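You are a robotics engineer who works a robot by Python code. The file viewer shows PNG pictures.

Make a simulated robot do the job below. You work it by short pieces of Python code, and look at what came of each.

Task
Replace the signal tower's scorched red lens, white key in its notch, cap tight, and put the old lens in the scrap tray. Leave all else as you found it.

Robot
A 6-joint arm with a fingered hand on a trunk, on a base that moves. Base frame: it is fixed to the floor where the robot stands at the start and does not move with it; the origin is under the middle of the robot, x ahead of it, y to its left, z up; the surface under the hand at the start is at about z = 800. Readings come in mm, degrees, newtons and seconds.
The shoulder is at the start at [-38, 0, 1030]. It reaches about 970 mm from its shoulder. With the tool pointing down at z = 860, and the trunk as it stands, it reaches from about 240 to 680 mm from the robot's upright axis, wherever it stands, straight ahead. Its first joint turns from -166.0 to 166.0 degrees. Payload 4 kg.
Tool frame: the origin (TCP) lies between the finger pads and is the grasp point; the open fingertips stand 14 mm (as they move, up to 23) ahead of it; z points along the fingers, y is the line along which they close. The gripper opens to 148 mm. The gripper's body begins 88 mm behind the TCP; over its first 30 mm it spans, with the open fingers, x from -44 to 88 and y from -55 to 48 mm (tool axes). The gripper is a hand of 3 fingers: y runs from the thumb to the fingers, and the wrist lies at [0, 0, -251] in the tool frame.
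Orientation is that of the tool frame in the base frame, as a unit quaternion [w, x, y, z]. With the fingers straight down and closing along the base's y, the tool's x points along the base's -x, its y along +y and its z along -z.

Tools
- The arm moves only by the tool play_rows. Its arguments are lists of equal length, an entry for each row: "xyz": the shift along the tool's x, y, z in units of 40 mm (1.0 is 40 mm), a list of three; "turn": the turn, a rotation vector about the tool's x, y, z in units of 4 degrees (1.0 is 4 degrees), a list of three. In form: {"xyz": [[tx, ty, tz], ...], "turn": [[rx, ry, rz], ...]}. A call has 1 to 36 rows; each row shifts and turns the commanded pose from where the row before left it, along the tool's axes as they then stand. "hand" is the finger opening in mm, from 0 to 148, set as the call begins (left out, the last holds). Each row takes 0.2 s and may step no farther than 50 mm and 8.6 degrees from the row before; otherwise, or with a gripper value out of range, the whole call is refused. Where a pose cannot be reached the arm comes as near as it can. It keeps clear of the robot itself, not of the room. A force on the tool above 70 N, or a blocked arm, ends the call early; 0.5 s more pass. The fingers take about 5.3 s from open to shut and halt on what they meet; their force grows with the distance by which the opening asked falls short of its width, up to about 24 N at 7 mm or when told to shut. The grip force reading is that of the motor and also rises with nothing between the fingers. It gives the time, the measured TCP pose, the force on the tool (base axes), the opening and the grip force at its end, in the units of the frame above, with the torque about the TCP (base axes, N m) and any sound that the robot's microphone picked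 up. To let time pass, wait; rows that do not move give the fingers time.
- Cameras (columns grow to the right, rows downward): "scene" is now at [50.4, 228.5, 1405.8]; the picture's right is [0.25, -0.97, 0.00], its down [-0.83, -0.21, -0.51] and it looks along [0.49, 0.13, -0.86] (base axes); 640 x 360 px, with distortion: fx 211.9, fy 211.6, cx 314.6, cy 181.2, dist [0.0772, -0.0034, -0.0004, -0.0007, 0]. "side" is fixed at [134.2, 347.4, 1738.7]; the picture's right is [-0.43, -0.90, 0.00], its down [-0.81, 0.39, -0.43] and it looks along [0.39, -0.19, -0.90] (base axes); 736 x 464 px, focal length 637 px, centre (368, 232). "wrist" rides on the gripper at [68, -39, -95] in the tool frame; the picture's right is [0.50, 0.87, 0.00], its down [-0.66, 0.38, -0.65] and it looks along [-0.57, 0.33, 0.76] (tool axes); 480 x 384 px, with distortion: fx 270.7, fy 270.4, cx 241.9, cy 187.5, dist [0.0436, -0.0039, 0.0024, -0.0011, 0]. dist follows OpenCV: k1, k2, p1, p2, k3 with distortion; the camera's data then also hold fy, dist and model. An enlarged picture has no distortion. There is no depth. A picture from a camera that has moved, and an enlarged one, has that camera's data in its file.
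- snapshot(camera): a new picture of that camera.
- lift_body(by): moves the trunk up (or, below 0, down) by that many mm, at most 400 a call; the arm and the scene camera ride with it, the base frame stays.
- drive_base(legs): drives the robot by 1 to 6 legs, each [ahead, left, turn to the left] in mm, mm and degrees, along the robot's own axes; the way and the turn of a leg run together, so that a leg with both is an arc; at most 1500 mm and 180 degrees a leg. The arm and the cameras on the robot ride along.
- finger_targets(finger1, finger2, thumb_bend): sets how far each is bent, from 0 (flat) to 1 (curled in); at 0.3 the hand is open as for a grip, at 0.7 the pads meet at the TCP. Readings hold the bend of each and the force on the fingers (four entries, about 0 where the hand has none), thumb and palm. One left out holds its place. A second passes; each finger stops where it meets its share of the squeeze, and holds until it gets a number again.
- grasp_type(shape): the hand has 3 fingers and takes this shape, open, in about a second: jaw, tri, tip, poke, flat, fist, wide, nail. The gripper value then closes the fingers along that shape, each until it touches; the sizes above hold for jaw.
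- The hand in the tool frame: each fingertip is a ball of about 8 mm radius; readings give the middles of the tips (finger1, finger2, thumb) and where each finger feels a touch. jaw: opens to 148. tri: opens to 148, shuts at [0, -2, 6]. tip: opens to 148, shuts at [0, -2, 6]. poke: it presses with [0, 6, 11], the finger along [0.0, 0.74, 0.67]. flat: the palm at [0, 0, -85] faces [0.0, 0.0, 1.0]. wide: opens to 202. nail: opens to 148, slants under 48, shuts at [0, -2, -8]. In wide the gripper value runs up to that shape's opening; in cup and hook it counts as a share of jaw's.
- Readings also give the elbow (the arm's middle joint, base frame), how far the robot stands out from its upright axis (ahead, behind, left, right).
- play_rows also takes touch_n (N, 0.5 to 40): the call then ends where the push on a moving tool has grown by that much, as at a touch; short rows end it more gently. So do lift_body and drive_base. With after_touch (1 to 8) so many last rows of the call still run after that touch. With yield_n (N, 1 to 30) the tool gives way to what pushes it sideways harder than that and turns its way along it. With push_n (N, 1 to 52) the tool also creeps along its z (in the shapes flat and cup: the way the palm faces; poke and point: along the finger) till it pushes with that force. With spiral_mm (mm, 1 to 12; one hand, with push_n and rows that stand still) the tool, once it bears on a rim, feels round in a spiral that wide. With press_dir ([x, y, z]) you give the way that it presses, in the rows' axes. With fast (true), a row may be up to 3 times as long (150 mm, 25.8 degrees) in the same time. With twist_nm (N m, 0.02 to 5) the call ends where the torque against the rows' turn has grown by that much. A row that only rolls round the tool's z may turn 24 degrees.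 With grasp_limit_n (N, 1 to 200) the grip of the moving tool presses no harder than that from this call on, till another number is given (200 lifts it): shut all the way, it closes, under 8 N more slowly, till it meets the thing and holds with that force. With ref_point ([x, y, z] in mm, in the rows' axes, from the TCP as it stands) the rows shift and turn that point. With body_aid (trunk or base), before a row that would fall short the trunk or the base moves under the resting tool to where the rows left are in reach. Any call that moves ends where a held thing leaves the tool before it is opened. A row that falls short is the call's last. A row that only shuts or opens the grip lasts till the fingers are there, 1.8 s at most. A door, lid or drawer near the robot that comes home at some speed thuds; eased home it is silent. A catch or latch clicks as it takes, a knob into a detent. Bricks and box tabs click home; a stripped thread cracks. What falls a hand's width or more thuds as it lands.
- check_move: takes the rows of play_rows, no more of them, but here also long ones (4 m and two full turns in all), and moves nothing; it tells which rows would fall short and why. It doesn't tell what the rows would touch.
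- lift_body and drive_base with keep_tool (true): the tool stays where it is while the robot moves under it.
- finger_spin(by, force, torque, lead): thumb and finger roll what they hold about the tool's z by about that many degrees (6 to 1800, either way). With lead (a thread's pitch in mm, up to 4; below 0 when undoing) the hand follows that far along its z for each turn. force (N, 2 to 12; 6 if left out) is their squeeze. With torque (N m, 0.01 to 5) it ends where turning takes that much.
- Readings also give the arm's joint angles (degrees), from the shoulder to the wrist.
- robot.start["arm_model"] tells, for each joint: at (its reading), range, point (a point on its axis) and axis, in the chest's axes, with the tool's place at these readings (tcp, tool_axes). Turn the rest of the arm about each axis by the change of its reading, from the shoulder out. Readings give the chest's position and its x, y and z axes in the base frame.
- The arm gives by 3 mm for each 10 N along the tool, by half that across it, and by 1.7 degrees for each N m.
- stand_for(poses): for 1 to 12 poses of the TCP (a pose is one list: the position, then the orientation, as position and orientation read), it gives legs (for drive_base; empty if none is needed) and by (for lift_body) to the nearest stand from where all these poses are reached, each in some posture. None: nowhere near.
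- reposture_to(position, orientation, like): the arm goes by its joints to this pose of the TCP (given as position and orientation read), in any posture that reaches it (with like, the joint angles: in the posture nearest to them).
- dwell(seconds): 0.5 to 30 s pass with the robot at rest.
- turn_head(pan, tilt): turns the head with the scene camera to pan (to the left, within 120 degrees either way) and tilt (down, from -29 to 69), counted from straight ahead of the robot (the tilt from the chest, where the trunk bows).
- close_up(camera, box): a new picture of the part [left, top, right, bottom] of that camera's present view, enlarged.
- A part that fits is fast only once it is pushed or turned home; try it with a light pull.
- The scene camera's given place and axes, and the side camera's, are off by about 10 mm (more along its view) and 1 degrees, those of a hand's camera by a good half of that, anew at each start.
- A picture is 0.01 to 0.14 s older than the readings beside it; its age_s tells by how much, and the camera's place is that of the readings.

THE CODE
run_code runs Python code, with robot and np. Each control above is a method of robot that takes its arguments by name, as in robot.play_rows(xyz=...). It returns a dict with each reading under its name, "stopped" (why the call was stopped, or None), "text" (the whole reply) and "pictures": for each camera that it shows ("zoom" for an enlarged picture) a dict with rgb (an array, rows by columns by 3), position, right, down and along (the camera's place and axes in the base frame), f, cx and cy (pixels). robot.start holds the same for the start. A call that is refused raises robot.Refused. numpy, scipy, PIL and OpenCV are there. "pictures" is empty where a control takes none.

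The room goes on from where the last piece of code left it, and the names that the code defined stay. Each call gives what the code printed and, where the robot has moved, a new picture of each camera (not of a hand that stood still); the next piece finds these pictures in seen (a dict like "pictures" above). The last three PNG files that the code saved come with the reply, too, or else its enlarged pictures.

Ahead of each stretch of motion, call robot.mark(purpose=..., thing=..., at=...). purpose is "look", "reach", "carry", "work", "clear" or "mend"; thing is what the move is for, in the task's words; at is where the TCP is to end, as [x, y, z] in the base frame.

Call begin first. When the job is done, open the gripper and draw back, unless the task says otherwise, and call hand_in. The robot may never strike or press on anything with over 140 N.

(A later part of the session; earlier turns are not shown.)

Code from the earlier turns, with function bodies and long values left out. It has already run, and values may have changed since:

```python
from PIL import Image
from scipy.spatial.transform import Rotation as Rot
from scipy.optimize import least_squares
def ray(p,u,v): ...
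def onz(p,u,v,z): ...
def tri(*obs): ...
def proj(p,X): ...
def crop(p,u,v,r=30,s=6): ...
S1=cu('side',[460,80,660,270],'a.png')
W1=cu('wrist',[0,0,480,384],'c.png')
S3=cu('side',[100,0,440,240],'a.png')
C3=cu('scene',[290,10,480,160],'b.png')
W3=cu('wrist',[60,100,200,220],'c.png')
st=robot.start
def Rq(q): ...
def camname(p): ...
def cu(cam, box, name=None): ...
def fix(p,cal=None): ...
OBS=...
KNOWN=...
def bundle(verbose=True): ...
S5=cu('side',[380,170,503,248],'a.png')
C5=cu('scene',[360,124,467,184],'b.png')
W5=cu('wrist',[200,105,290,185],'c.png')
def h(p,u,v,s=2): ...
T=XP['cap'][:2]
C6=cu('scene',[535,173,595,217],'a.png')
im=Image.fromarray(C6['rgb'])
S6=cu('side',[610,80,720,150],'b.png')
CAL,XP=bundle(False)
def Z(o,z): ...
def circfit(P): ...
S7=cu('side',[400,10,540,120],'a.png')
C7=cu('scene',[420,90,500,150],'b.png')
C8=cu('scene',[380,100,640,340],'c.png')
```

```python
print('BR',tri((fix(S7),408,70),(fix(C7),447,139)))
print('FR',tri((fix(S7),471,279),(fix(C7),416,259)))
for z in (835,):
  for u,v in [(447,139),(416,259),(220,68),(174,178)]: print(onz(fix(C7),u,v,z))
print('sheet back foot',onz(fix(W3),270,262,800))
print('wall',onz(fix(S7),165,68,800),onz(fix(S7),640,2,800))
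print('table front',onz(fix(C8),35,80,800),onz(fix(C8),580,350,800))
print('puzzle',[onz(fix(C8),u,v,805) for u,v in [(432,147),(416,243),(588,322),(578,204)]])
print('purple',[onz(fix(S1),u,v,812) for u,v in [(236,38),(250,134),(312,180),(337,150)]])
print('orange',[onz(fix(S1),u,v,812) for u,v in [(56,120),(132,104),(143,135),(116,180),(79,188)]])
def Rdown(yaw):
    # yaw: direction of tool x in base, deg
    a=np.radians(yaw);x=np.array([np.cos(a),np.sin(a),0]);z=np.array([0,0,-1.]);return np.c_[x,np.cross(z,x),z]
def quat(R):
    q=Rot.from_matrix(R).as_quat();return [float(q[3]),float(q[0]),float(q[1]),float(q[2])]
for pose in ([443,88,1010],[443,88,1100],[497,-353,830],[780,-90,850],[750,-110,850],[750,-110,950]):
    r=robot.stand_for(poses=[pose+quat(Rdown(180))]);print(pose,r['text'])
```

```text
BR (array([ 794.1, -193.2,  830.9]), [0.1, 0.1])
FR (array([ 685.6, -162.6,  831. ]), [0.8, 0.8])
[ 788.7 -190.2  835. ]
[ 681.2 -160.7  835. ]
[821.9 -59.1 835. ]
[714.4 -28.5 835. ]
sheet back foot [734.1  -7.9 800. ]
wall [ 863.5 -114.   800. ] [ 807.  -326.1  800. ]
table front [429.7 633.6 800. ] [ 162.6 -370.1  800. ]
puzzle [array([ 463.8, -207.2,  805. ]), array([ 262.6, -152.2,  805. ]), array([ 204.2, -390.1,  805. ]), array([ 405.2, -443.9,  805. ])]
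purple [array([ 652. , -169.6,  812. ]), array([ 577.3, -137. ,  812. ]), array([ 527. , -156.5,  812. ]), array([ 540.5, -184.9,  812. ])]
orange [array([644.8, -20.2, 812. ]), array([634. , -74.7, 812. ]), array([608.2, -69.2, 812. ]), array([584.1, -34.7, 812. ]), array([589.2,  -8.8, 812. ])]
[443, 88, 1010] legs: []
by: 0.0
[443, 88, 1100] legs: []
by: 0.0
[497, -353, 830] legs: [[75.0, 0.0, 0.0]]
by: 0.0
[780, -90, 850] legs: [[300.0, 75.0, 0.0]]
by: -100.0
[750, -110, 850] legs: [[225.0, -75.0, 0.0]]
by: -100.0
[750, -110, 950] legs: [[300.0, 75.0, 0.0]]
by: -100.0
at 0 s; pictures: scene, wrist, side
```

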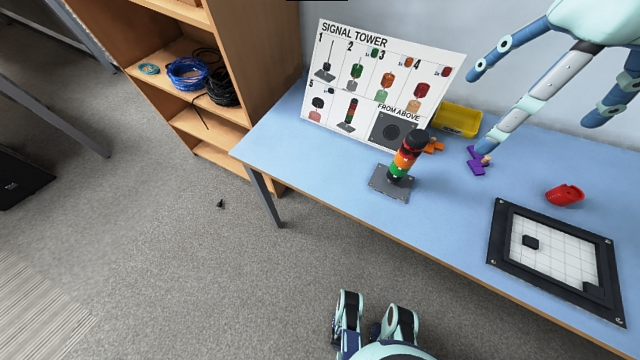

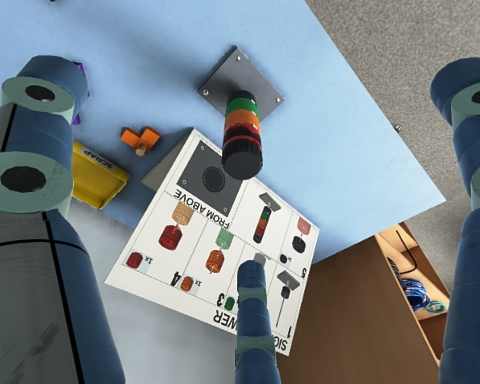

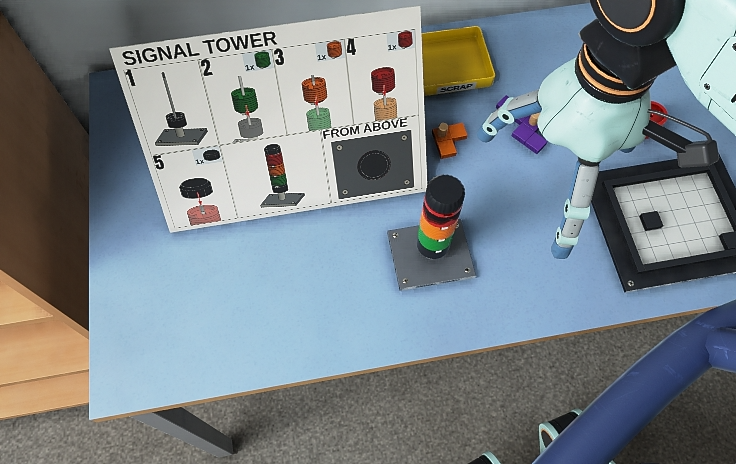

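```python
AM=robot.start['arm_model']
def fk(q,chest,axes):
    p=np.array(AM['tcp'],float);R=np.array(AM['tool_axes'],float).T
    for i in reversed(range(7)):
        a=np.array(AM['axis'][i],float)
        if not a.any(): continue
        Ri=Rot.from_rotvec(a/np.linalg.norm(a)*np.radians(q[i]-AM['at'][i])).as_matrix();o=np.array(AM['point'][i])
        p=o+Ri@(p-o);R=Ri@R
    A=np.array(axes,float).T
    return np.array(chest)+A@p,A@R
def ik(P,yaw,chest,axes,q0=None):
    az=np.degrees(np.arctan2(P[1]-chest[1],P[0]-chest[0]-30))
    q0=np.array([-az,20,0,80,0,70,90-yaw+az]) if q0 is None else q0
    Rt=Rdown(yaw)
    def f(q):
        p,R=fk(q,chest,axes);return np.r_[p-P,200*Rot.from_matrix(R@Rt.T).as_rotvec(),q[2]]
    s=least_squares(f,q0);return s.x,round(float(np.linalg.norm(s.fun)),1)
ch=np.array(st['chest position']);ax=st['chest axes']
print(fk(st['joint angles'],ch,ax)[0])
for dx in (110,130):
    print(dx)
    for P,y in (([443,88,1018],-60),([443,88,1018],265),([443,88,1070],255),([440,-85,822],235),([752,-118,842],165),([752,-118,920],165),([497,-353,840],87)):
        print(P,y,*ik(np.array(P,float),y,ch+[dx,0,0],ax))
a=cu('scene',[280,250,480,360],'a.png')
b=cu('side',[440,300,736,464],'b.png')
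```

```text
[ 343.3   36.8 1182.4]
110
[443, 88, 1018] -60 [-15.3  -6.8  -0.  115.3  -3.2  61.3 166.6] 0.0
[443, 88, 1018] 265 [ -15.3   -6.9   -0.   115.3   -3.2   61.3 -158.4] 0.0
[443, 88, 1070] 255 [ -15.8   -9.4    0.   109.2   -3.1   69.9 -148.4] 0.0
[440, -85, 822] 235 [  13.5   12.8    0.   128.8    5.2   28.2 -162.9] 0.0
[752, -118, 842] 165 [ 10.2  52.5  -0.   45.4   2.   71.5 -85.6] 0.0
[752, -118, 920] 165 [ 10.4  49.5  -0.   38.5   1.9  81.5 -85.5] 0.0
[497, -353, 840] 87 [ 40.9  31.9  -0.   91.7   9.3  48.6 -43.6] 0.0
130
[443, 88, 1018] -60 [-16.3  -9.6   0.  118.6  -3.4  60.8 167.7] 0.0
[443, 88, 1018] 265 [ -16.3   -9.6    0.   118.6   -3.4   60.8 -157.3] 0.0
[443, 88, 1070] 255 [ -16.8  -12.2   -0.   112.4   -3.3   69.6 -147.3] 0.0
[440, -85, 822] 235 [  14.2   10.9    0.   132.3    5.9   26.5 -164.3] 0.0
[752, -118, 842] 165 [ 10.5  47.8   0.   54.9   2.1  66.7 -86.1] 0.0
[752, -118, 920] 165 [ 10.7  43.9  -0.   49.6   2.   76.  -86. ] 0.0
[497, -353, 840] 87 [ 42.3  30.2   0.   95.4   9.8  46.9 -45.6] 0.0
at 0 s; pictures: a.png, b.png
```

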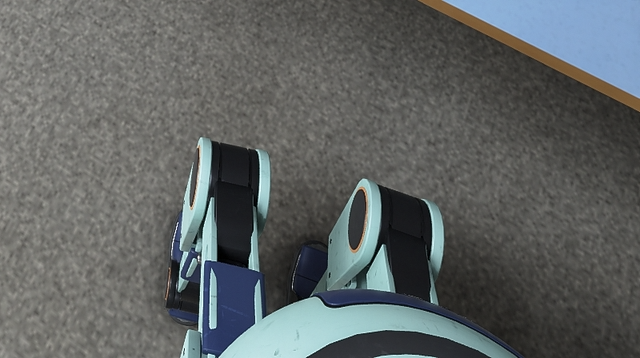

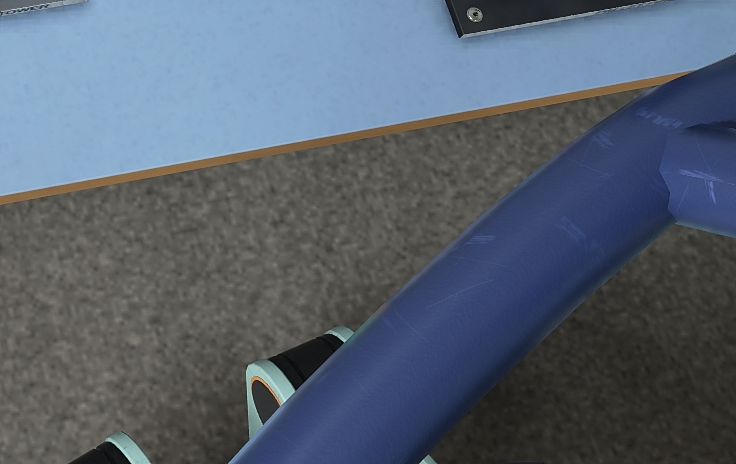

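```python
LAST=dict(robot.start)
def show(r,full=False):
    global LAST
    LAST=r
    R=Rq(r['orientation']);yaw=np.degrees(np.arctan2(R[1,0],R[0,0]))
    print('t',r['time'],'stop',r['stopped'],'P',r['position'],'yaw %.1f'%yaw,'tilt',np.round(np.degrees(R[:2,2]),2).tolist(),'F',r['contact_force'],'T',r['wrist_torque'],'gap',r['finger_gap'],'g',r['grasp_force'],'q7',r['joint angles'][6])
    if full: print(r['text'])
    else:
        print('   tips',r['fingertips'],'ff',r['finger forces'],[l for l in r['text'].split('\n') if any(w in l.lower() for w in ('sound','heard','click','thud','crack'))])
    return r
robot.mark(purpose='reach',thing="signal tower's cap",at=[454,38,1182])
r=show(robot.drive_base(legs=[[110,0,0]]),True)
```

```text
t 1.5 stop None P [454.3, 36.8, 1182.1] yaw 180.0 tilt [0.0, 0.11] F [-0.4, 0.7, 0.6] T [0.03, 0.06, 0.01] gap 147.9 g 0.0 q7 -83.1
time: 1.5
position: [454.3, 36.8, 1182.1]
orientation: [0.0, 0.0, 1.0, 0.001]
contact_force: [-0.4, 0.7, 0.6]
wrist_torque: [0.03, 0.06, 0.01]
finger_gap: 147.9
grasp_force: 0.0
shape: jaw
bend: [0.3, 0.3, 0.3]
finger forces: [0.0, 0.0, 0.0, 0.0, 0.1, 0.1]
fingertips: [[71.1, 40.6, 6.4], [-70.7, 40.8, 5.8], [-0.6, -81.7, 5.7]]
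joint angles: [-7.0, -10.8, 0.0, 91.9, -1.3, 88.3, -83.1]
elbow: [108.7, -0.7, 1404.7]
trunk travel left (down, up): [-181.0, 136.0]
robot x, y, heading: [110.5, -1.2, 0.0]
stands out: [427.0, 312.0, 348.0, 260.0]
chest position: [43.0, -0.2, 1035.2]
chest axes: [[0.9825, 0.0, -0.1862], [0.0, 1.0, 0.0], [0.1862, 0.0, 0.9825]]
head pan, tilt: [14.2, 59.4]
at 2 s; pictures: scene, wrist, side
```

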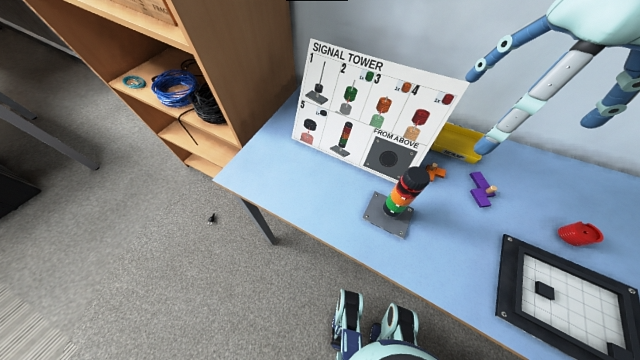

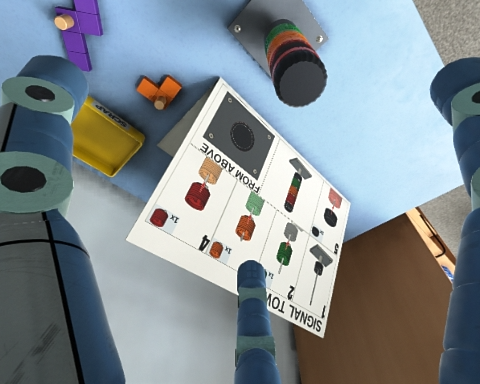

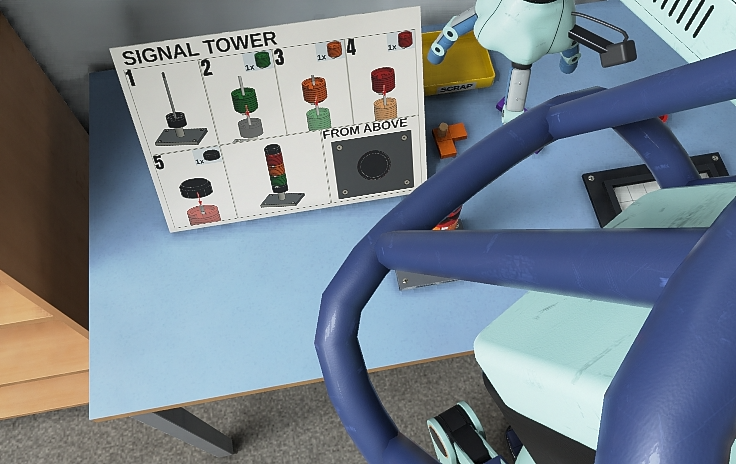

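```python
def cu2(cam,box,name,s=2):
    p=cu(cam,box);im=Image.fromarray(p['rgb']);im.resize((im.width*s,im.height*s),Image.BICUBIC).save(name);return p
W6=cu2('wrist',[220,0,340,115],'a.png')
C9=cu2('scene',[350,160,450,245],'b.png')
C10=cu2('scene',[548,210,614,256],'c.png')
for n in ('cap','FL','FR','BL','BR','keyR','keyO','notchL','notchR','crack','pBR'):
    print(n,proj(fix(W6),XP[n])*2+.5,proj(fix(C9),XP[n])*2+.5)
```

```text
cap [[621.4 554.5]] [[802.1 129.3]]
FL [[738.7 255.7]] [[378.4 475.9]]
FR [[ 458.9 -126.2]] [[658.  613.1]]
BL [[473.6 506.8]] [[459.3 296.2]]
BR [[186.7 185.7]] [[728.1 418.8]]
keyR [[678.  299.6]] [[678.8 322.7]]
keyO [[634.6 240.4]] [[629.5 383.8]]
notchL [[755.8 414.4]] [[717.6 233.8]]
notchR [[706.9 347.5]] [[764.4 256.4]]
crack [[682.1 307.6]] [[739.9 291.4]]
pBR [[134.9 663.9]] [[638.9 144.5]]
at 2 s; pictures: a.png, b.png, c.png
```

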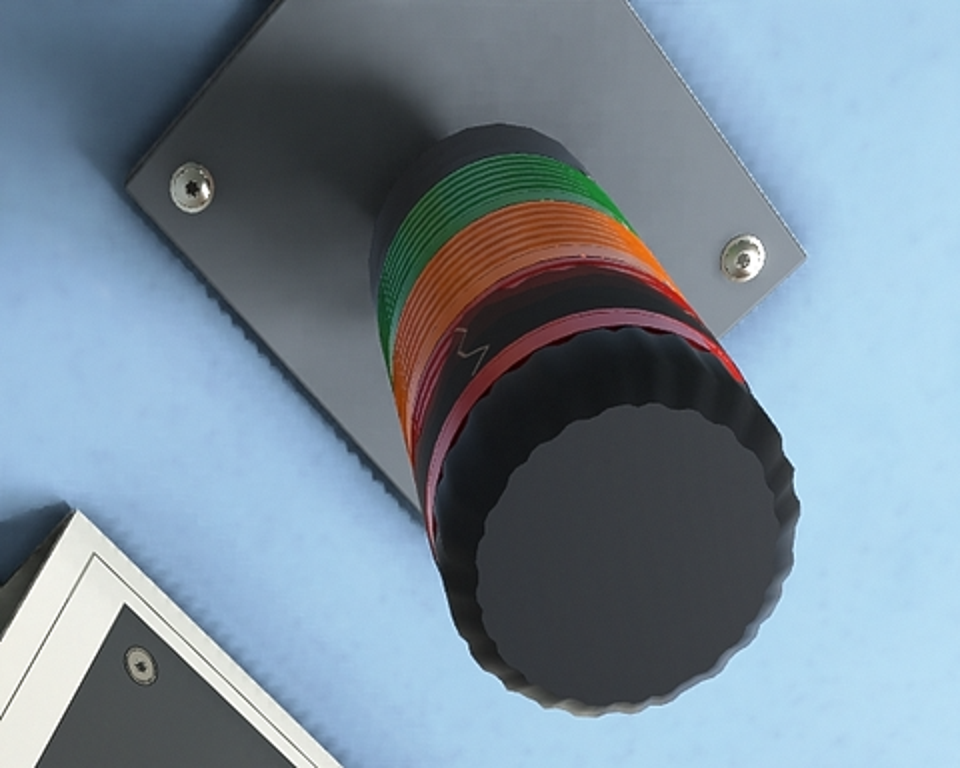

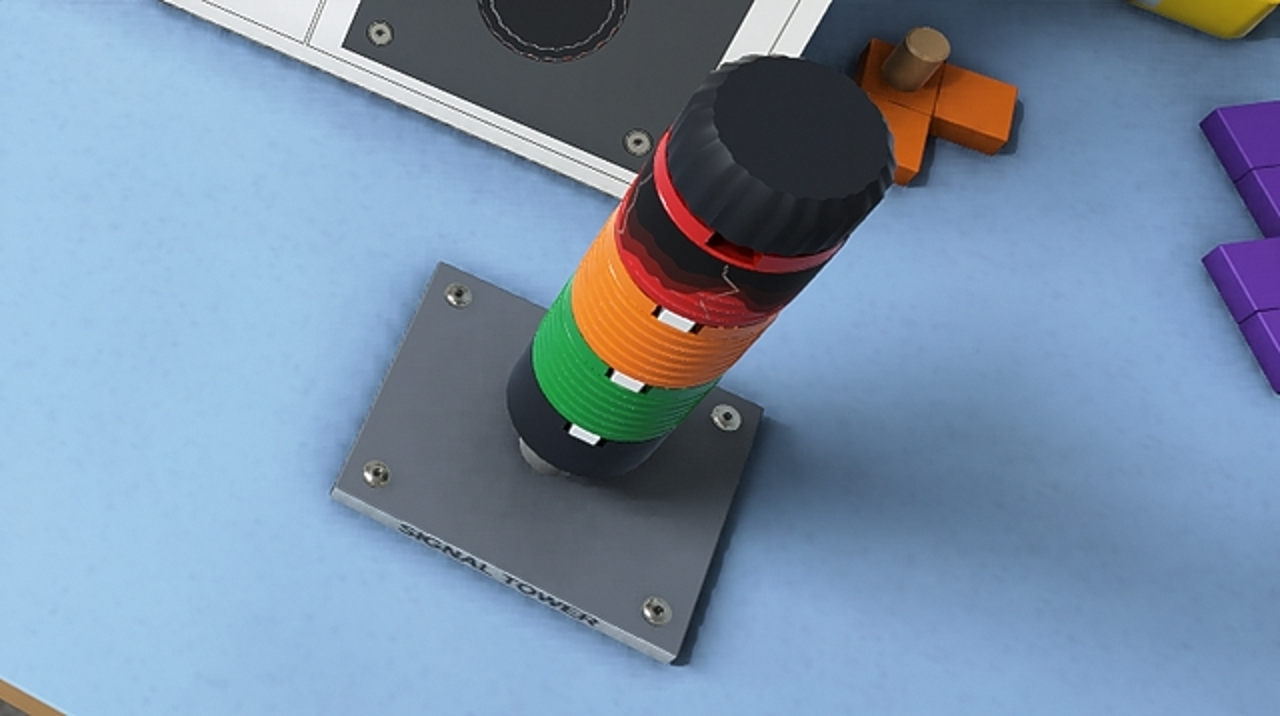

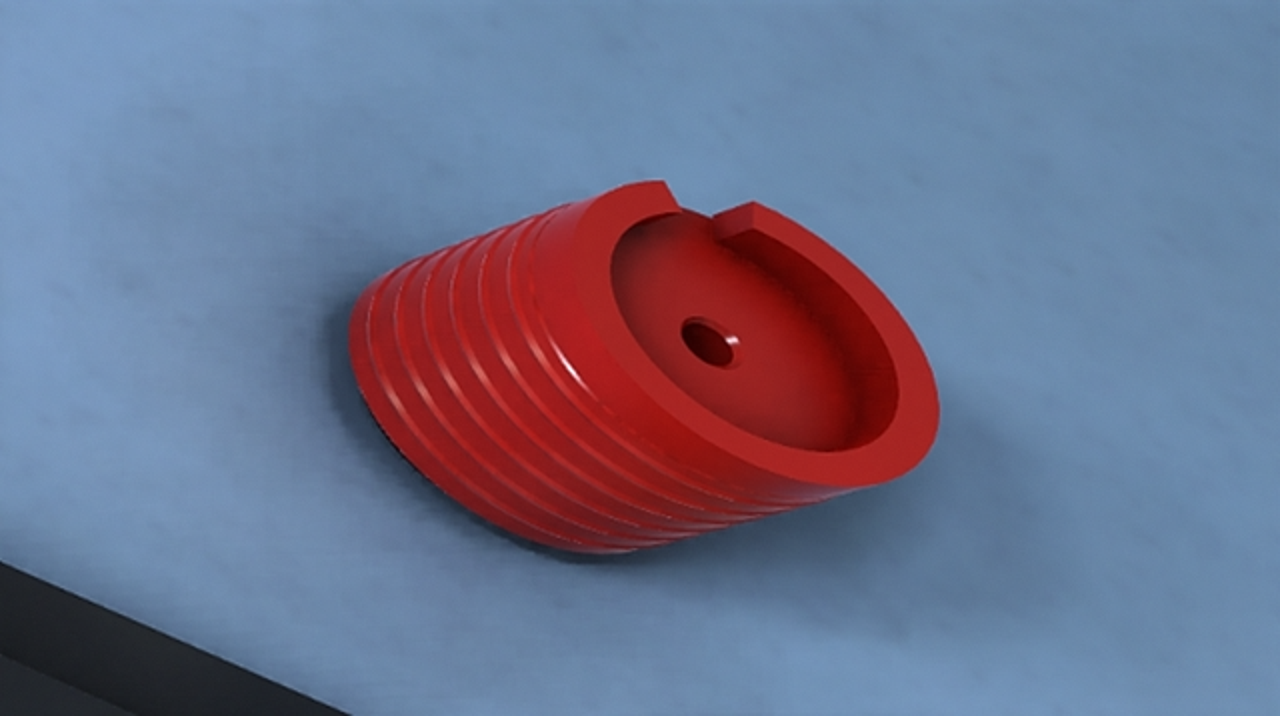

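```python
OBS['cap']+=[h(W6,629,553),h(C9,800,127)]
OBS['FL']+=[h(W6,743,260),h(C9,376,473)]
OBS['BR']+=[h(W6,192,189),h(C9,727,416)]
OBS['BL']+=[h(C9,458,294)];OBS['FR']+=[h(C9,657,610)]
OBS['keyR']+=[h(C9,677,321)];OBS['keyO']+=[h(C9,628,382)]
OBS['pBR']+=[h(W6,141,665),h(C9,637,142)]
OBS['pBL']+=[h(C9,380,33)]
OBS['sBR']+=[h(W6,76,510)]
OBS['knob']+=[h(C9,927,46)]
OBS['nL1']=[h(C6,666,172),h(C10,664,180)]
OBS['nL2']=[h(C6,752,192),h(C10,753,201)]
OBS['nHole']=[h(C6,708,320),h(C10,710,342),(S6,277,236)]
CAL,XP=bundle()
def pose(r=None):
    r=r or LAST
    return np.array(r['position'],float),Rq(r['orientation'])
def cur_yaw(r=None):
    r=r or LAST
    R=Rq(r['orientation']);y=np.degrees(np.arctan2(R[1,0],R[0,0]))
    q=r['joint angles'];ref=90-q[6]-q[0]
    return y+360*np.round((ref-y)/360)
def rows_from(poses,start=None):
    P,R=start or pose();xyz=[];turn=[]
    for P2,R2 in poses:
        xyz.append((R.T@(P2-P)/40).tolist());turn.append((np.degrees(Rot.from_matrix(R.T@R2).as_rotvec())/4).tolist());P,R=P2,R2
    return dict(xyz=xyz,turn=turn)
def ease(n,a=0.2):
    t=(np.arange(n)+.5)/n;v=np.minimum(1,np.minimum(t,1-t)/a) if a>0 else np.ones(n)
    return np.cumsum(v)/v.sum()
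def line(P,yaw,n,a=0.2,P0=None,y0=None):
    P0=pose()[0] if P0 is None else np.array(P0,float);y0=cur_yaw() if y0 is None else y0
    return [(P0+(np.array(P)-P0)*s,Rdown(y0+(yaw-y0)*s)) for s in ease(n,a)]
T=XP['cap'][:2].copy()
rows=rows_from(line([T[0],T[1],1052],-60,33,0.12))
print(np.abs(rows['turn']).max()*4)
print(robot.check_move(**rows)['text'])
```

```text
known side [-1.7 -0.4]
  known side [ 1.6 -2.6]
  known scene [1.2 1.9]
  known scene [1.6 0.4]
  known scene [-0.8  0.7]
  known wrist [-0.3 -0.9]
  known wrist [ 0. -2.]
  known wrist [5.2 1.4]
side [2.39, 1.51, 12.53, -0.97, 0.06, -0.59]
scene [-4.92, 5.93, 16.53, -0.03, -0.19, -0.21]
wrist [-7.45, -1.2, 1.86, 0.06, 0.42, -0.32]
FL [417.7 145.2 812.9] [1.  1.  1.4]
FR [393.1  50.8 812.9] [1.  1.  1.4]
BL [492.8 125.8 812.9] [1.1 1.  1.4]
BR [468.6  31.3 812.9] [1.  1.  1.4]
cap [ 442.8   88.2 1017. ] [0.8 0.8 1. ]
sTL [ 791.6  409.2 1066.4] [2.6 1.4 2. ]
sTR [ 688.2    5.2 1066. ] [1.9 1.2 1.7]
sBL [648.3 445.9 806.8] [2.4 1.7 3.2]
sBR [546.1  42.2 802.7] [1.3 1.1 2.3]
pTL [625.5 159.8 900.1] [2.9 1.4 3.9]
pTR [602.4  61.4 897. ] [1.5 1.1 1.8]
pBL [588.4 169.4 828.1] [2.4 1.2 3.1]
pBR [563.7  71.3 827.1] [1.2 1.1 1.9]
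knob [630.3 -29.4 833.6] [1.8 1.3 2.2]
puzS [ 271.2 -168.4  808.1] [1.8 3.6 5.8]
corner [421.5 638.  799.9] [1.6 2.2 2.6]
keyR [419.6  94.4 952.9] [0.9 0.9 1.2]
keyO [419.5  94.4 913.1] [1.  0.9 1.3]
notchL [421.9 100.  995.8] [0.9 0.8 1.2]
notchR [418.7  88.4 995.3] [0.9 0.8 1.2]
crack [418.   87.7 977.8] [0.9 0.8 1.2]
nL1 [ 524.7 -347.8  847.4] [2.6 3.4 3.3]
nL2 [ 525.5 -362.7  845.5] [2.6 3.5 3.3]
nHole [ 500.  -352.6  841.6] [2.  2.6 2.7]
8.264347826086976
every row is in reach
fingertips at the last pose, as now bent (base frame): [[443.0, 6.0, 1045.0], [372.0, 129.0, 1045.0], [514.0, 129.0, 1045.0]]
at 2 s; pictures: scene, wrist, side
```

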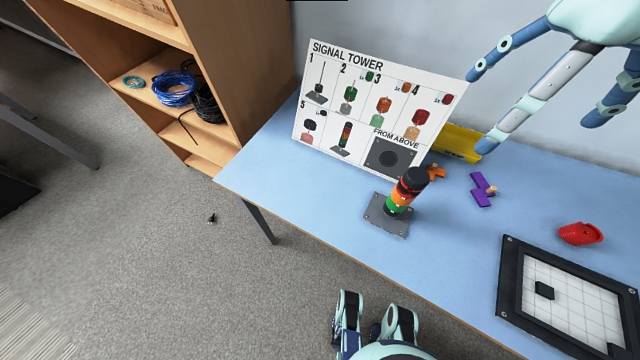

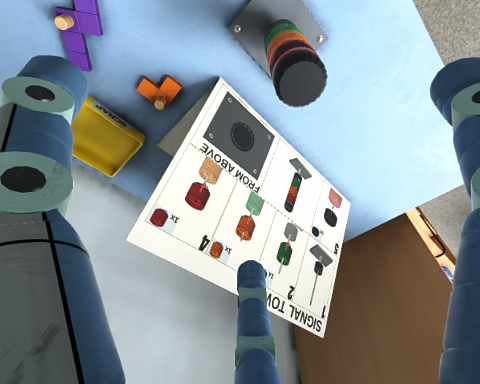

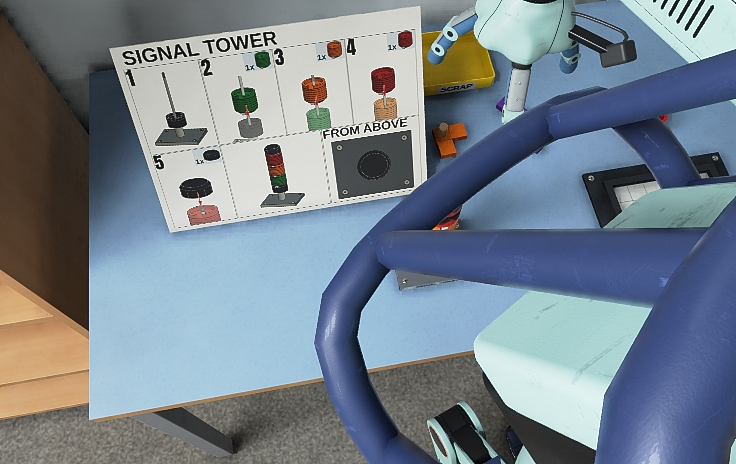

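```python
robot.mark(purpose='reach',thing="signal tower's cap",at=[float(T[0]),float(T[1]),1018])
r=show(robot.play_rows(**rows,hand=70),True)
W7=cu2('wrist',[150,60,330,230],'a.png')
C11=cu2('scene',[350,130,480,245],'b.png')
for n in ('cap','FL','FR','BL','BR'):
    print(n,proj(fix(W7),XP[n])*2+.5,proj(fix(C11),XP[n])*2+.5)
```

```text
t 8.5 stop None P [443.5, 87.1, 1050.0] yaw -60.0 tilt [0.0, -0.0] F [0.0, 0.1, -0.8] T [0.01, 0.0, 0.01] gap 67.9 g 0.1 q7 166.6
time: 8.5
position: [443.5, 87.1, 1050.0]
orientation: [0.0, 0.866, -0.5, 0.0]
contact_force: [0.0, 0.1, -0.8]
wrist_torque: [0.01, 0.0, 0.01]
finger_gap: 67.9
grasp_force: 0.1
shape: jaw
bend: [0.51, 0.51, 0.51]
finger forces: [0.0, 0.0, 0.0, 0.0, 0.1, 0.0]
fingertips: [[37.3, 20.5, 6.0], [-37.4, 20.4, 5.8], [0.1, -43.5, 6.1]]
joint angles: [-15.6, -8.8, 0.0, 111.8, -3.1, 66.7, 166.6]
elbow: [125.3, -6.2, 1401.1]
joints allow a turn about the tool's z of: [0.0, -340.0]
trunk travel left (down, up): [-181.0, 136.0]
robot x, y, heading: [110.9, -1.2, 0.0]
stands out: [429.0, 312.0, 348.0, 260.0]
chest position: [42.9, -0.2, 1035.1]
chest axes: [[0.9826, 0.0, -0.1855], [0.0, 1.0, 0.0], [0.1855, 0.0, 0.9826]]
head pan, tilt: [14.2, 59.4]
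cap [[546.9 387. ]] [[672.3 281.3]]
FL [[376.9 143.1]] [[359.2 537.2]]
FR [[734.5  47.6]] [[566.5 638.9]]
BL [[ 271.9 -174.4]] [[419.4 405. ]]
BR [[ 687.8 -308.6]] [[617.7 495.2]]
at 9 s; pictures: scene, wrist, side, a.png, b.png
```

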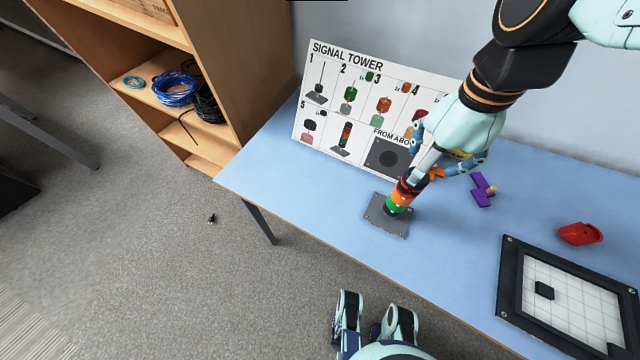

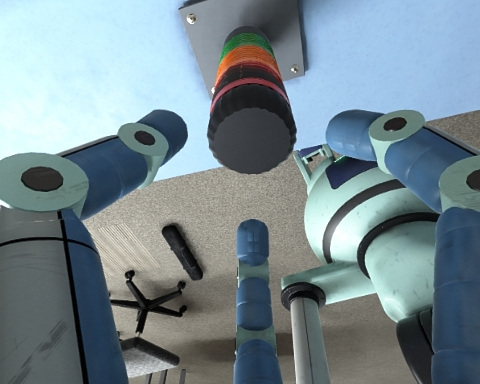

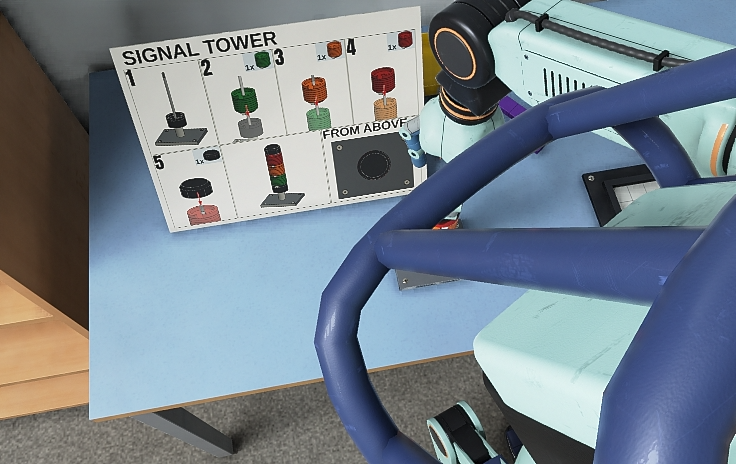

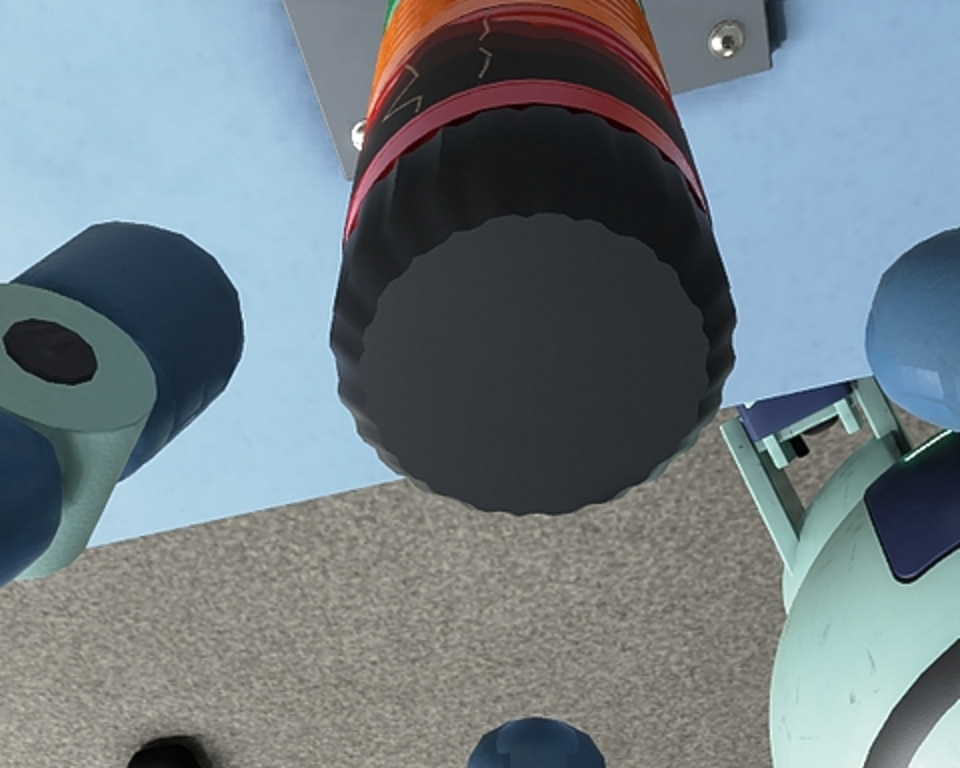

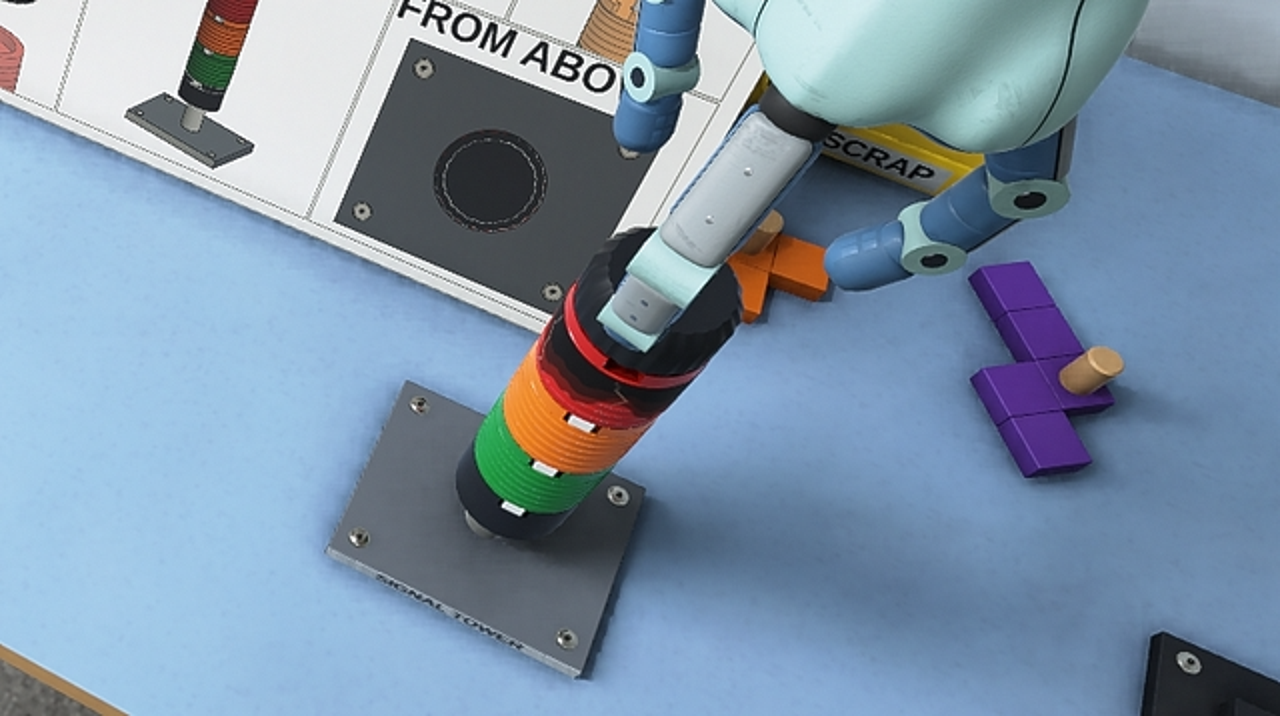

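```python
def ccen(p,pts,z,s=2,rep=True):
    P=[Z(h(p,u,v,s),z) for u,v in pts];c,r,sd=circfit(P)
    if rep: print('circle',c,r,sd)
    u,v=proj(fix(p),np.r_[c,z])[0];return (p,u,v)
o7=ccen(W7,[(361,365),(708,360),(535,214),(535,514),(412,259),(660,256),(420,468),(655,466)],1017)
o6=ccen(W6,[(477,570),(781,545),(640,404),(610,703),(520,460),(745,445),(520,662),(735,655)],1017)
o5=ccen(W5,[(282,590),(620,580),(455,448),(450,720),(325,495),(575,488),(335,680),(565,680)],1017)
OBS['cap']=[h(S5,793,231),h(C5,720,139),h(C9,800,126),o5,o6,o7]
OBS['FR']+=[h(W7,727,39)]
W8=cu2('wrist',[160,0,320,100],'a.png')
W9=cu2('wrist',[110,80,400,280],'b.png')
P,R=pose();tp=(R@np.array(LAST['fingertips']).T).T+P
print(proj(fix(W9),tp)*2+.5,proj(fix(C11),tp)*2+.5, proj(fix(W8),XP['BL'])*2+.5)
```

```text
circle [445.   88.6] 20.45 0.35
circle [443.2  88.9] 20.79 0.56
circle [443.5  88.6] 20.59 0.2
[[794.9 228.9]
 [474.2 565.5]
 [196.8 225.4]] [[854.2 260.4]
 [636.1 315.4]
 [643.5 128.7]] [[202.9 162.1]]
at 9 s; pictures: a.png, b.png
```

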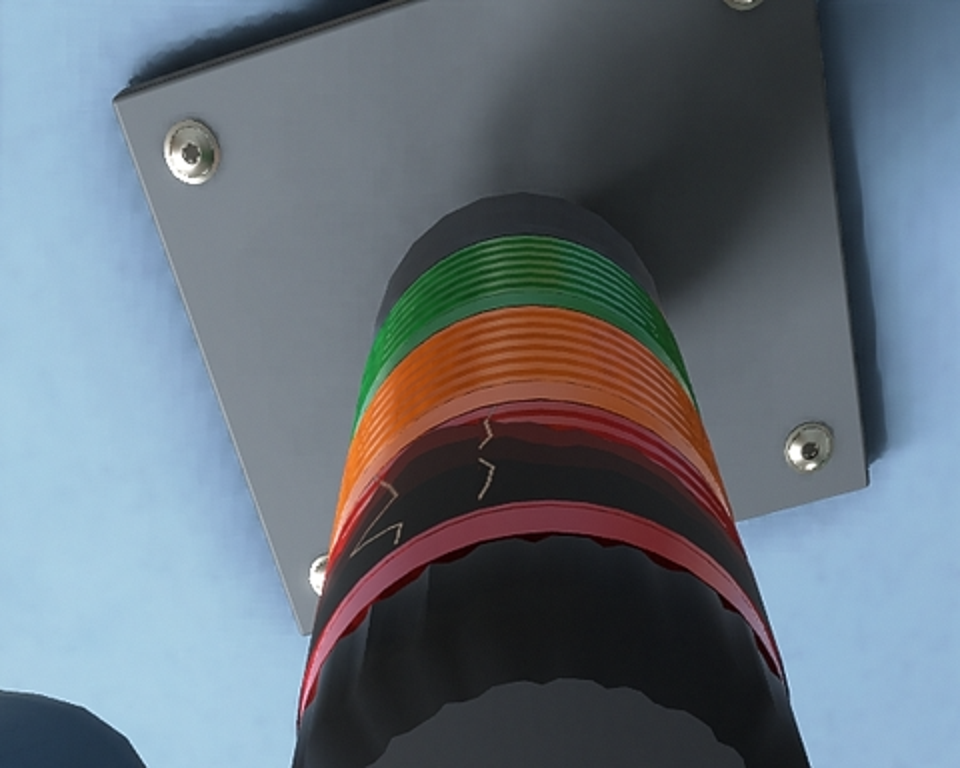

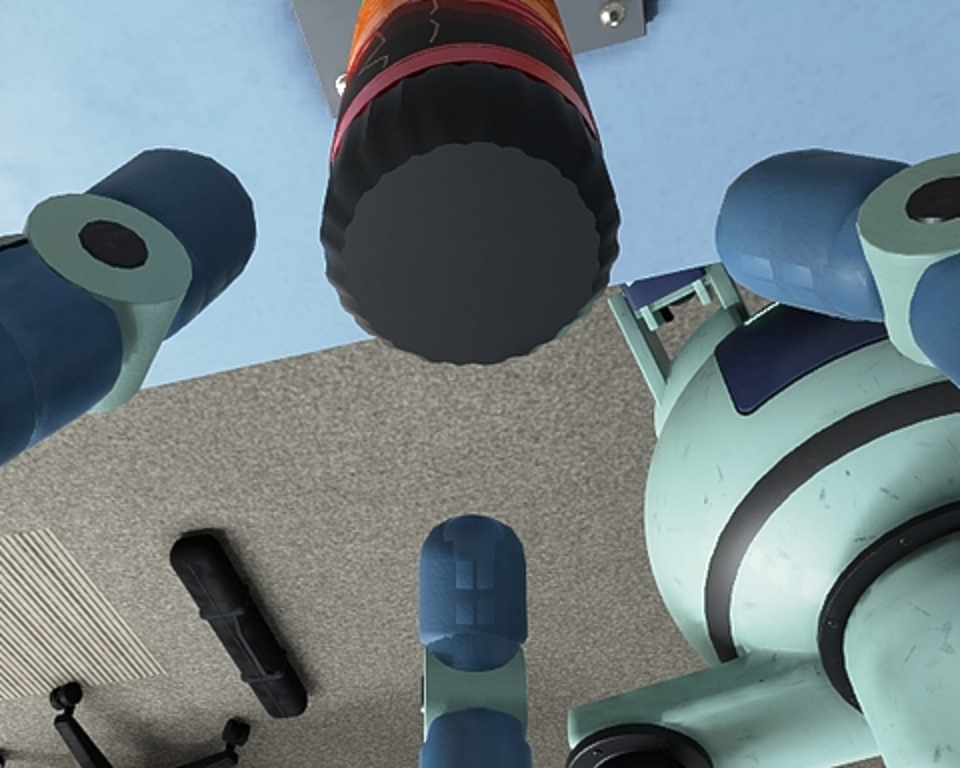

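```python
OBS['BL']+=[h(W8,190,153)];OBS['FR'][-1]=h(W8,810,450)
KNOWN=[k for k in KNOWN if not (k[1] is W1 and k[4]==5)]
KNOWN+=[(tp[1],*h(W9,473,567),1.5),(tp[0],*h(W9,790,226),3),(tp[2],*h(W9,182,226),3)]
CAL,XP=bundle()
T=XP['cap'][:2].copy()
assert np.linalg.norm(T-[444,88.5])<2 and abs(XP['cap'][2]-1017)<2
zc=XP['cap'][2]-6
r=show(robot.play_rows(**rows_from(line([T[0],T[1],zc],-60,6,0.3)),hand=62))
```

```text
res sBR wrist [ 1.8 -0.2]
  known side [ 0.  -0.2]
  known side [ 3.3 -2. ]
  known scene [2.7 2.6]
  known scene [2.8 0.8]
  known scene [1.3 0.9]
  known wrist [-0.3 -0.8]
  known wrist [ 0.6 -0.8]
  known wrist [3.6 0.3]
  known wrist [ 6.3 -1.2]
side [2.95, 0.93, 11.59, -0.99, -0.07, -0.53]
scene [-5.0, 5.54, 16.59, 0.0, -0.29, -0.16]
wrist [-7.47, -1.31, 2.67, -0.03, 0.45, -0.28]
FL [418.8 146.4 811.8] [0.4 0.4 1.1]
FR [394.1  51.9 811.8] [0.3 0.3 1.1]
BL [494.  127.1 811.8] [0.3 0.3 1.2]
BR [469.6  32.2 811.8] [0.4 0.4 1.1]
cap [ 444.2   89.2 1016.4] [0.2 0.2 0.6]
sTL [ 793.5  410.5 1066.4] [2.4 1.1 1.7]
sTR [ 689.7    5.7 1065.3] [1.7 0.9 1.5]
sBL [650.2 447.9 806. ] [2.1 1.3 3. ]
sBR [547.3  43.2 801.4] [0.9 0.5 2.1]
pTL [626.9 160.9 899.3] [2.8 1.1 3.8]
pTR [603.9  62.3 895.9] [1.2 0.6 1.6]
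pBL [589.8 170.7 827.1] [2.2 0.7 3. ]
pBR [565.   72.4 825.9] [0.8 0.5 1.7]
knob [631.9 -28.6 832.2] [1.5 0.9 2.1]
puzS [ 271.8 -167.2  807.3] [1.6 3.4 5.7]
corner [422.9 640.6 799.1] [1.3 1.8 2. ]
keyR [420.5  95.2 952.1] [0.4 0.3 0.9]
keyO [420.5  95.3 912.2] [0.5 0.3 1.1]
notchL [422.8 100.8 995.1] [0.4 0.3 0.9]
notchR [419.6  89.2 994.5] [0.4 0.3 0.9]
crack [418.9  88.5 977. ] [0.4 0.3 0.9]
nL1 [ 525.1 -346.4  846.5] [2.4 3.3 3.2]
nL2 [ 526.  -361.3  844.6] [2.4 3.4 3.2]
nHole [ 500.7 -351.6  840.3] [1.7 2.4 2.5]
t 10.1 stop None P [444.4, 91.6, 1012.8] yaw -59.8 tilt [0.0, -0.0] F [-0.2, -0.7, -1.1] T [0.04, -0.02, -0.02] gap 61.1 g 0.1 q7 167.0
   tips [[33.0, 18.4, 5.5], [-32.9, 18.7, 5.7], [-0.3, -39.5, 5.1]] ff [0.0, 0.0, 0.0, 0.0, 0.0, 0.0] []
at 10 s; pictures: scene, wrist, side
```

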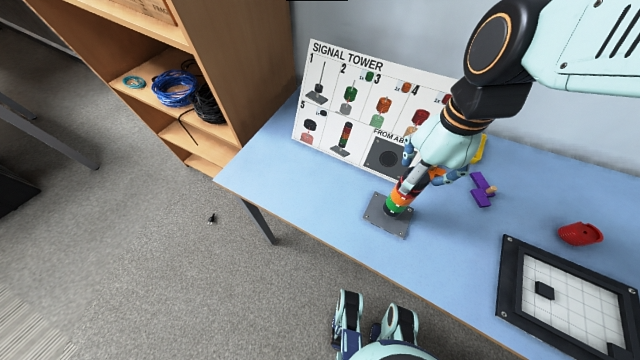

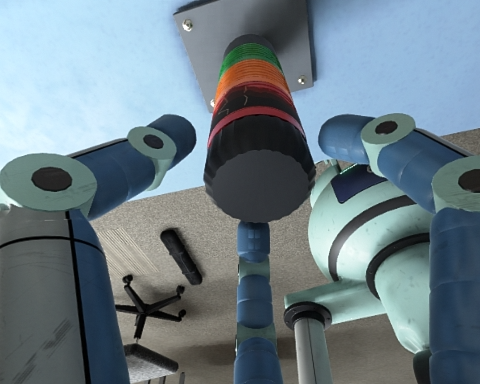

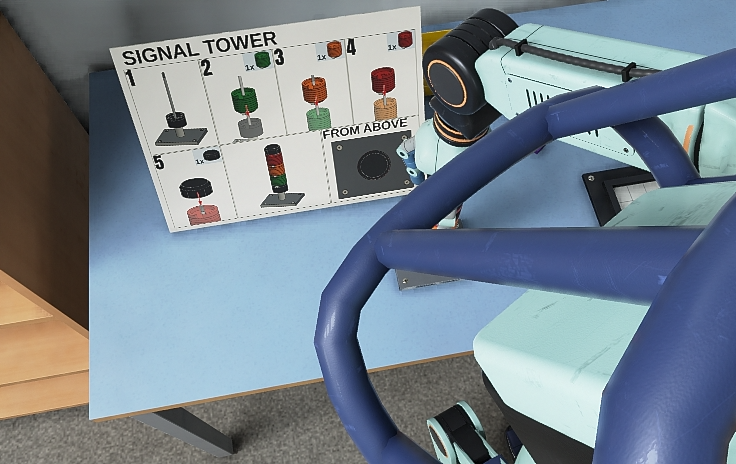

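```python
print(LAST['text'])
W10=cu2('wrist',[180,100,340,230],'a.png')
print(proj(fix(W10),XP['cap'])*2+.5)
r=robot.snapshot(camera='wrist');print(r['text'])
```

```text
time: 10.1
position: [444.4, 91.6, 1012.8]
orientation: [0.0, 0.867, -0.499, 0.0]
contact_force: [-0.2, -0.7, -1.1]
wrist_torque: [0.04, -0.02, -0.02]
finger_gap: 61.1
grasp_force: 0.1
shape: jaw
bend: [0.53, 0.53, 0.53]
finger forces: [0.0, 0.0, 0.0, 0.0, 0.0, 0.0]
fingertips: [[33.0, 18.4, 5.5], [-32.9, 18.7, 5.7], [-0.3, -39.5, 5.1]]
joint angles: [-15.7, -6.5, 0.0, 116.0, -3.3, 60.2, 167.0]
elbow: [136.8, -2.8, 1401.3]
joints allow a turn about the tool's z of: [0.0, -340.0]
trunk travel left (down, up): [-181.0, 136.0]
robot x, y, heading: [111.0, -1.2, 0.0]
stands out: [429.0, 312.0, 348.0, 260.0]
chest position: [42.9, -0.2, 1035.1]
chest axes: [[0.9826, 0.0, -0.1856], [0.0, 1.0, 0.0], [0.1856, 0.0, 0.9826]]
head pan, tilt: [14.2, 59.4]
[[487.5 540.2]]
taken
at 10 s; pictures: a.png
```

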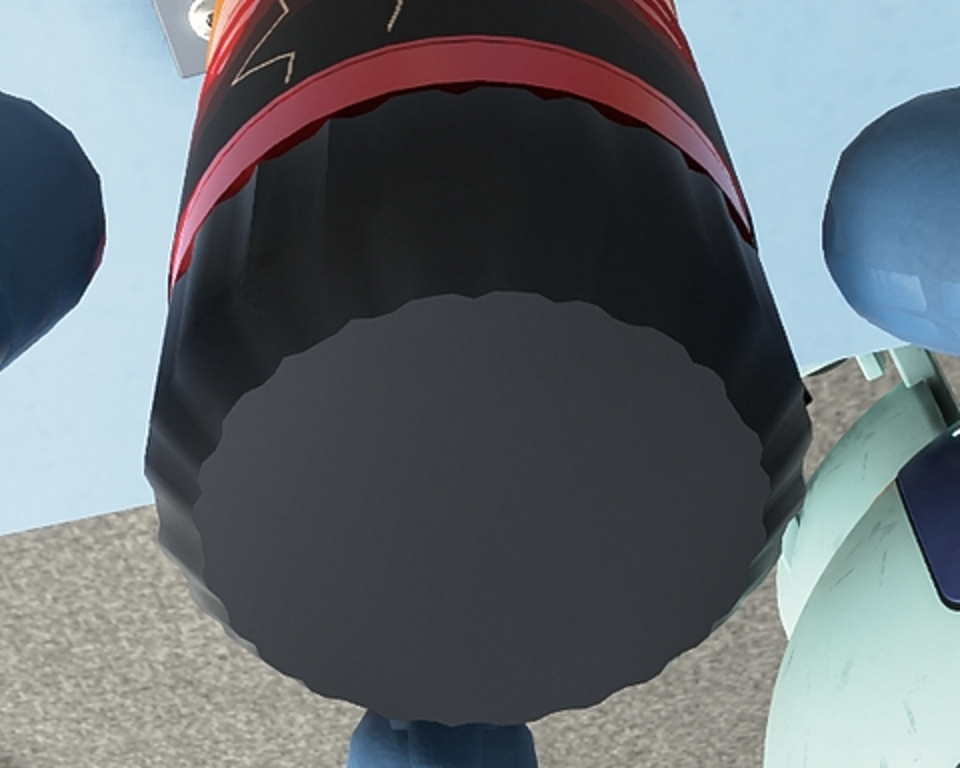

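```python
o10=ccen(W10,[(195,515),(768,490),(490,292),(480,723),(283,361),(686,352),(262,657),(690,641),(215,435),(748,425)],XP['cap'][2])
print(fk(LAST['joint angles'],LAST['chest position'],LAST['chest axes'])[0])
P,R=pose();print(R.T@(W10['position']-P))
```

```text
circle [445.2  89.4] 20.69 0.15
[ 443.3   90.3 1010.8]
[ 69.3 -39.5 -94.2]
at 10 s; pictures: none, as the robot has not moved
```

```python
def rel(d,dyaw=0,n=1,a=0,still=0):
    y=cur_yaw();P=np.zeros(3)
    rows=rows_from(line(np.array(d,float),y+dyaw,n,a,P0=P,y0=y),start=(P,Rdown(y)))
    rows['xyz']+=[[0,0,0]]*still;rows['turn']+=[[0,0,0]]*still
    return rows
r=show(robot.play_rows(**rel([-0.3,-1.5,-1.5],0,1,still=5),hand=36),True)
W11=cu2('wrist',[180,100,340,230],'a.png')
```

```text
t 11.3 stop None P [443.7, 88.2, 1008.1] yaw -59.8 tilt [0.0, -0.0] F [-0.4, 0.7, -0.5] T [0.01, 0.02, 0.0] gap 43.9 g 23.8 q7 166.7
time: 11.3
position: [443.7, 88.2, 1008.1]
orientation: [0.0, 0.867, -0.499, 0.0]
contact_force: [-0.4, 0.7, -0.5]
mean force: [-0.23, 0.33, 0.04]
wrist_torque: [0.01, 0.02, 0.0]
finger_gap: 43.9
grasp_force: 23.8
shape: jaw
bend: [0.59, 0.59, 0.58]
finger forces: [20.2, 20.4, 0.0, 0.0, 20.6, 0.0]
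fingertips: [[24.5, 14.8, 4.9], [-25.1, 15.2, 6.0], [-0.1, -28.3, 5.4]]
touch: [[20.7, 11.9, 4.3], [-21.3, 12.0, 6.3], [0.5, -23.9, 5.5]]
joint angles: [-15.4, -6.4, 0.0, 116.3, -3.3, 59.8, 166.7]
elbow: [138.1, -0.7, 1399.8]
joints allow a turn about the tool's z of: [0.0, -340.0]
trunk travel left (down, up): [-181.0, 136.0]
robot x, y, heading: [110.9, -1.2, 0.0]
stands out: [429.0, 312.0, 348.0, 260.0]
chest position: [42.9, -0.1, 1035.1]
chest axes: [[0.9826, 0.0, -0.1856], [0.0, 1.0, -0.0001], [0.1856, 0.0001, 0.9826]]
head pan, tilt: [14.2, 59.4]
at 11 s; pictures: scene, wrist, side, a.png
```

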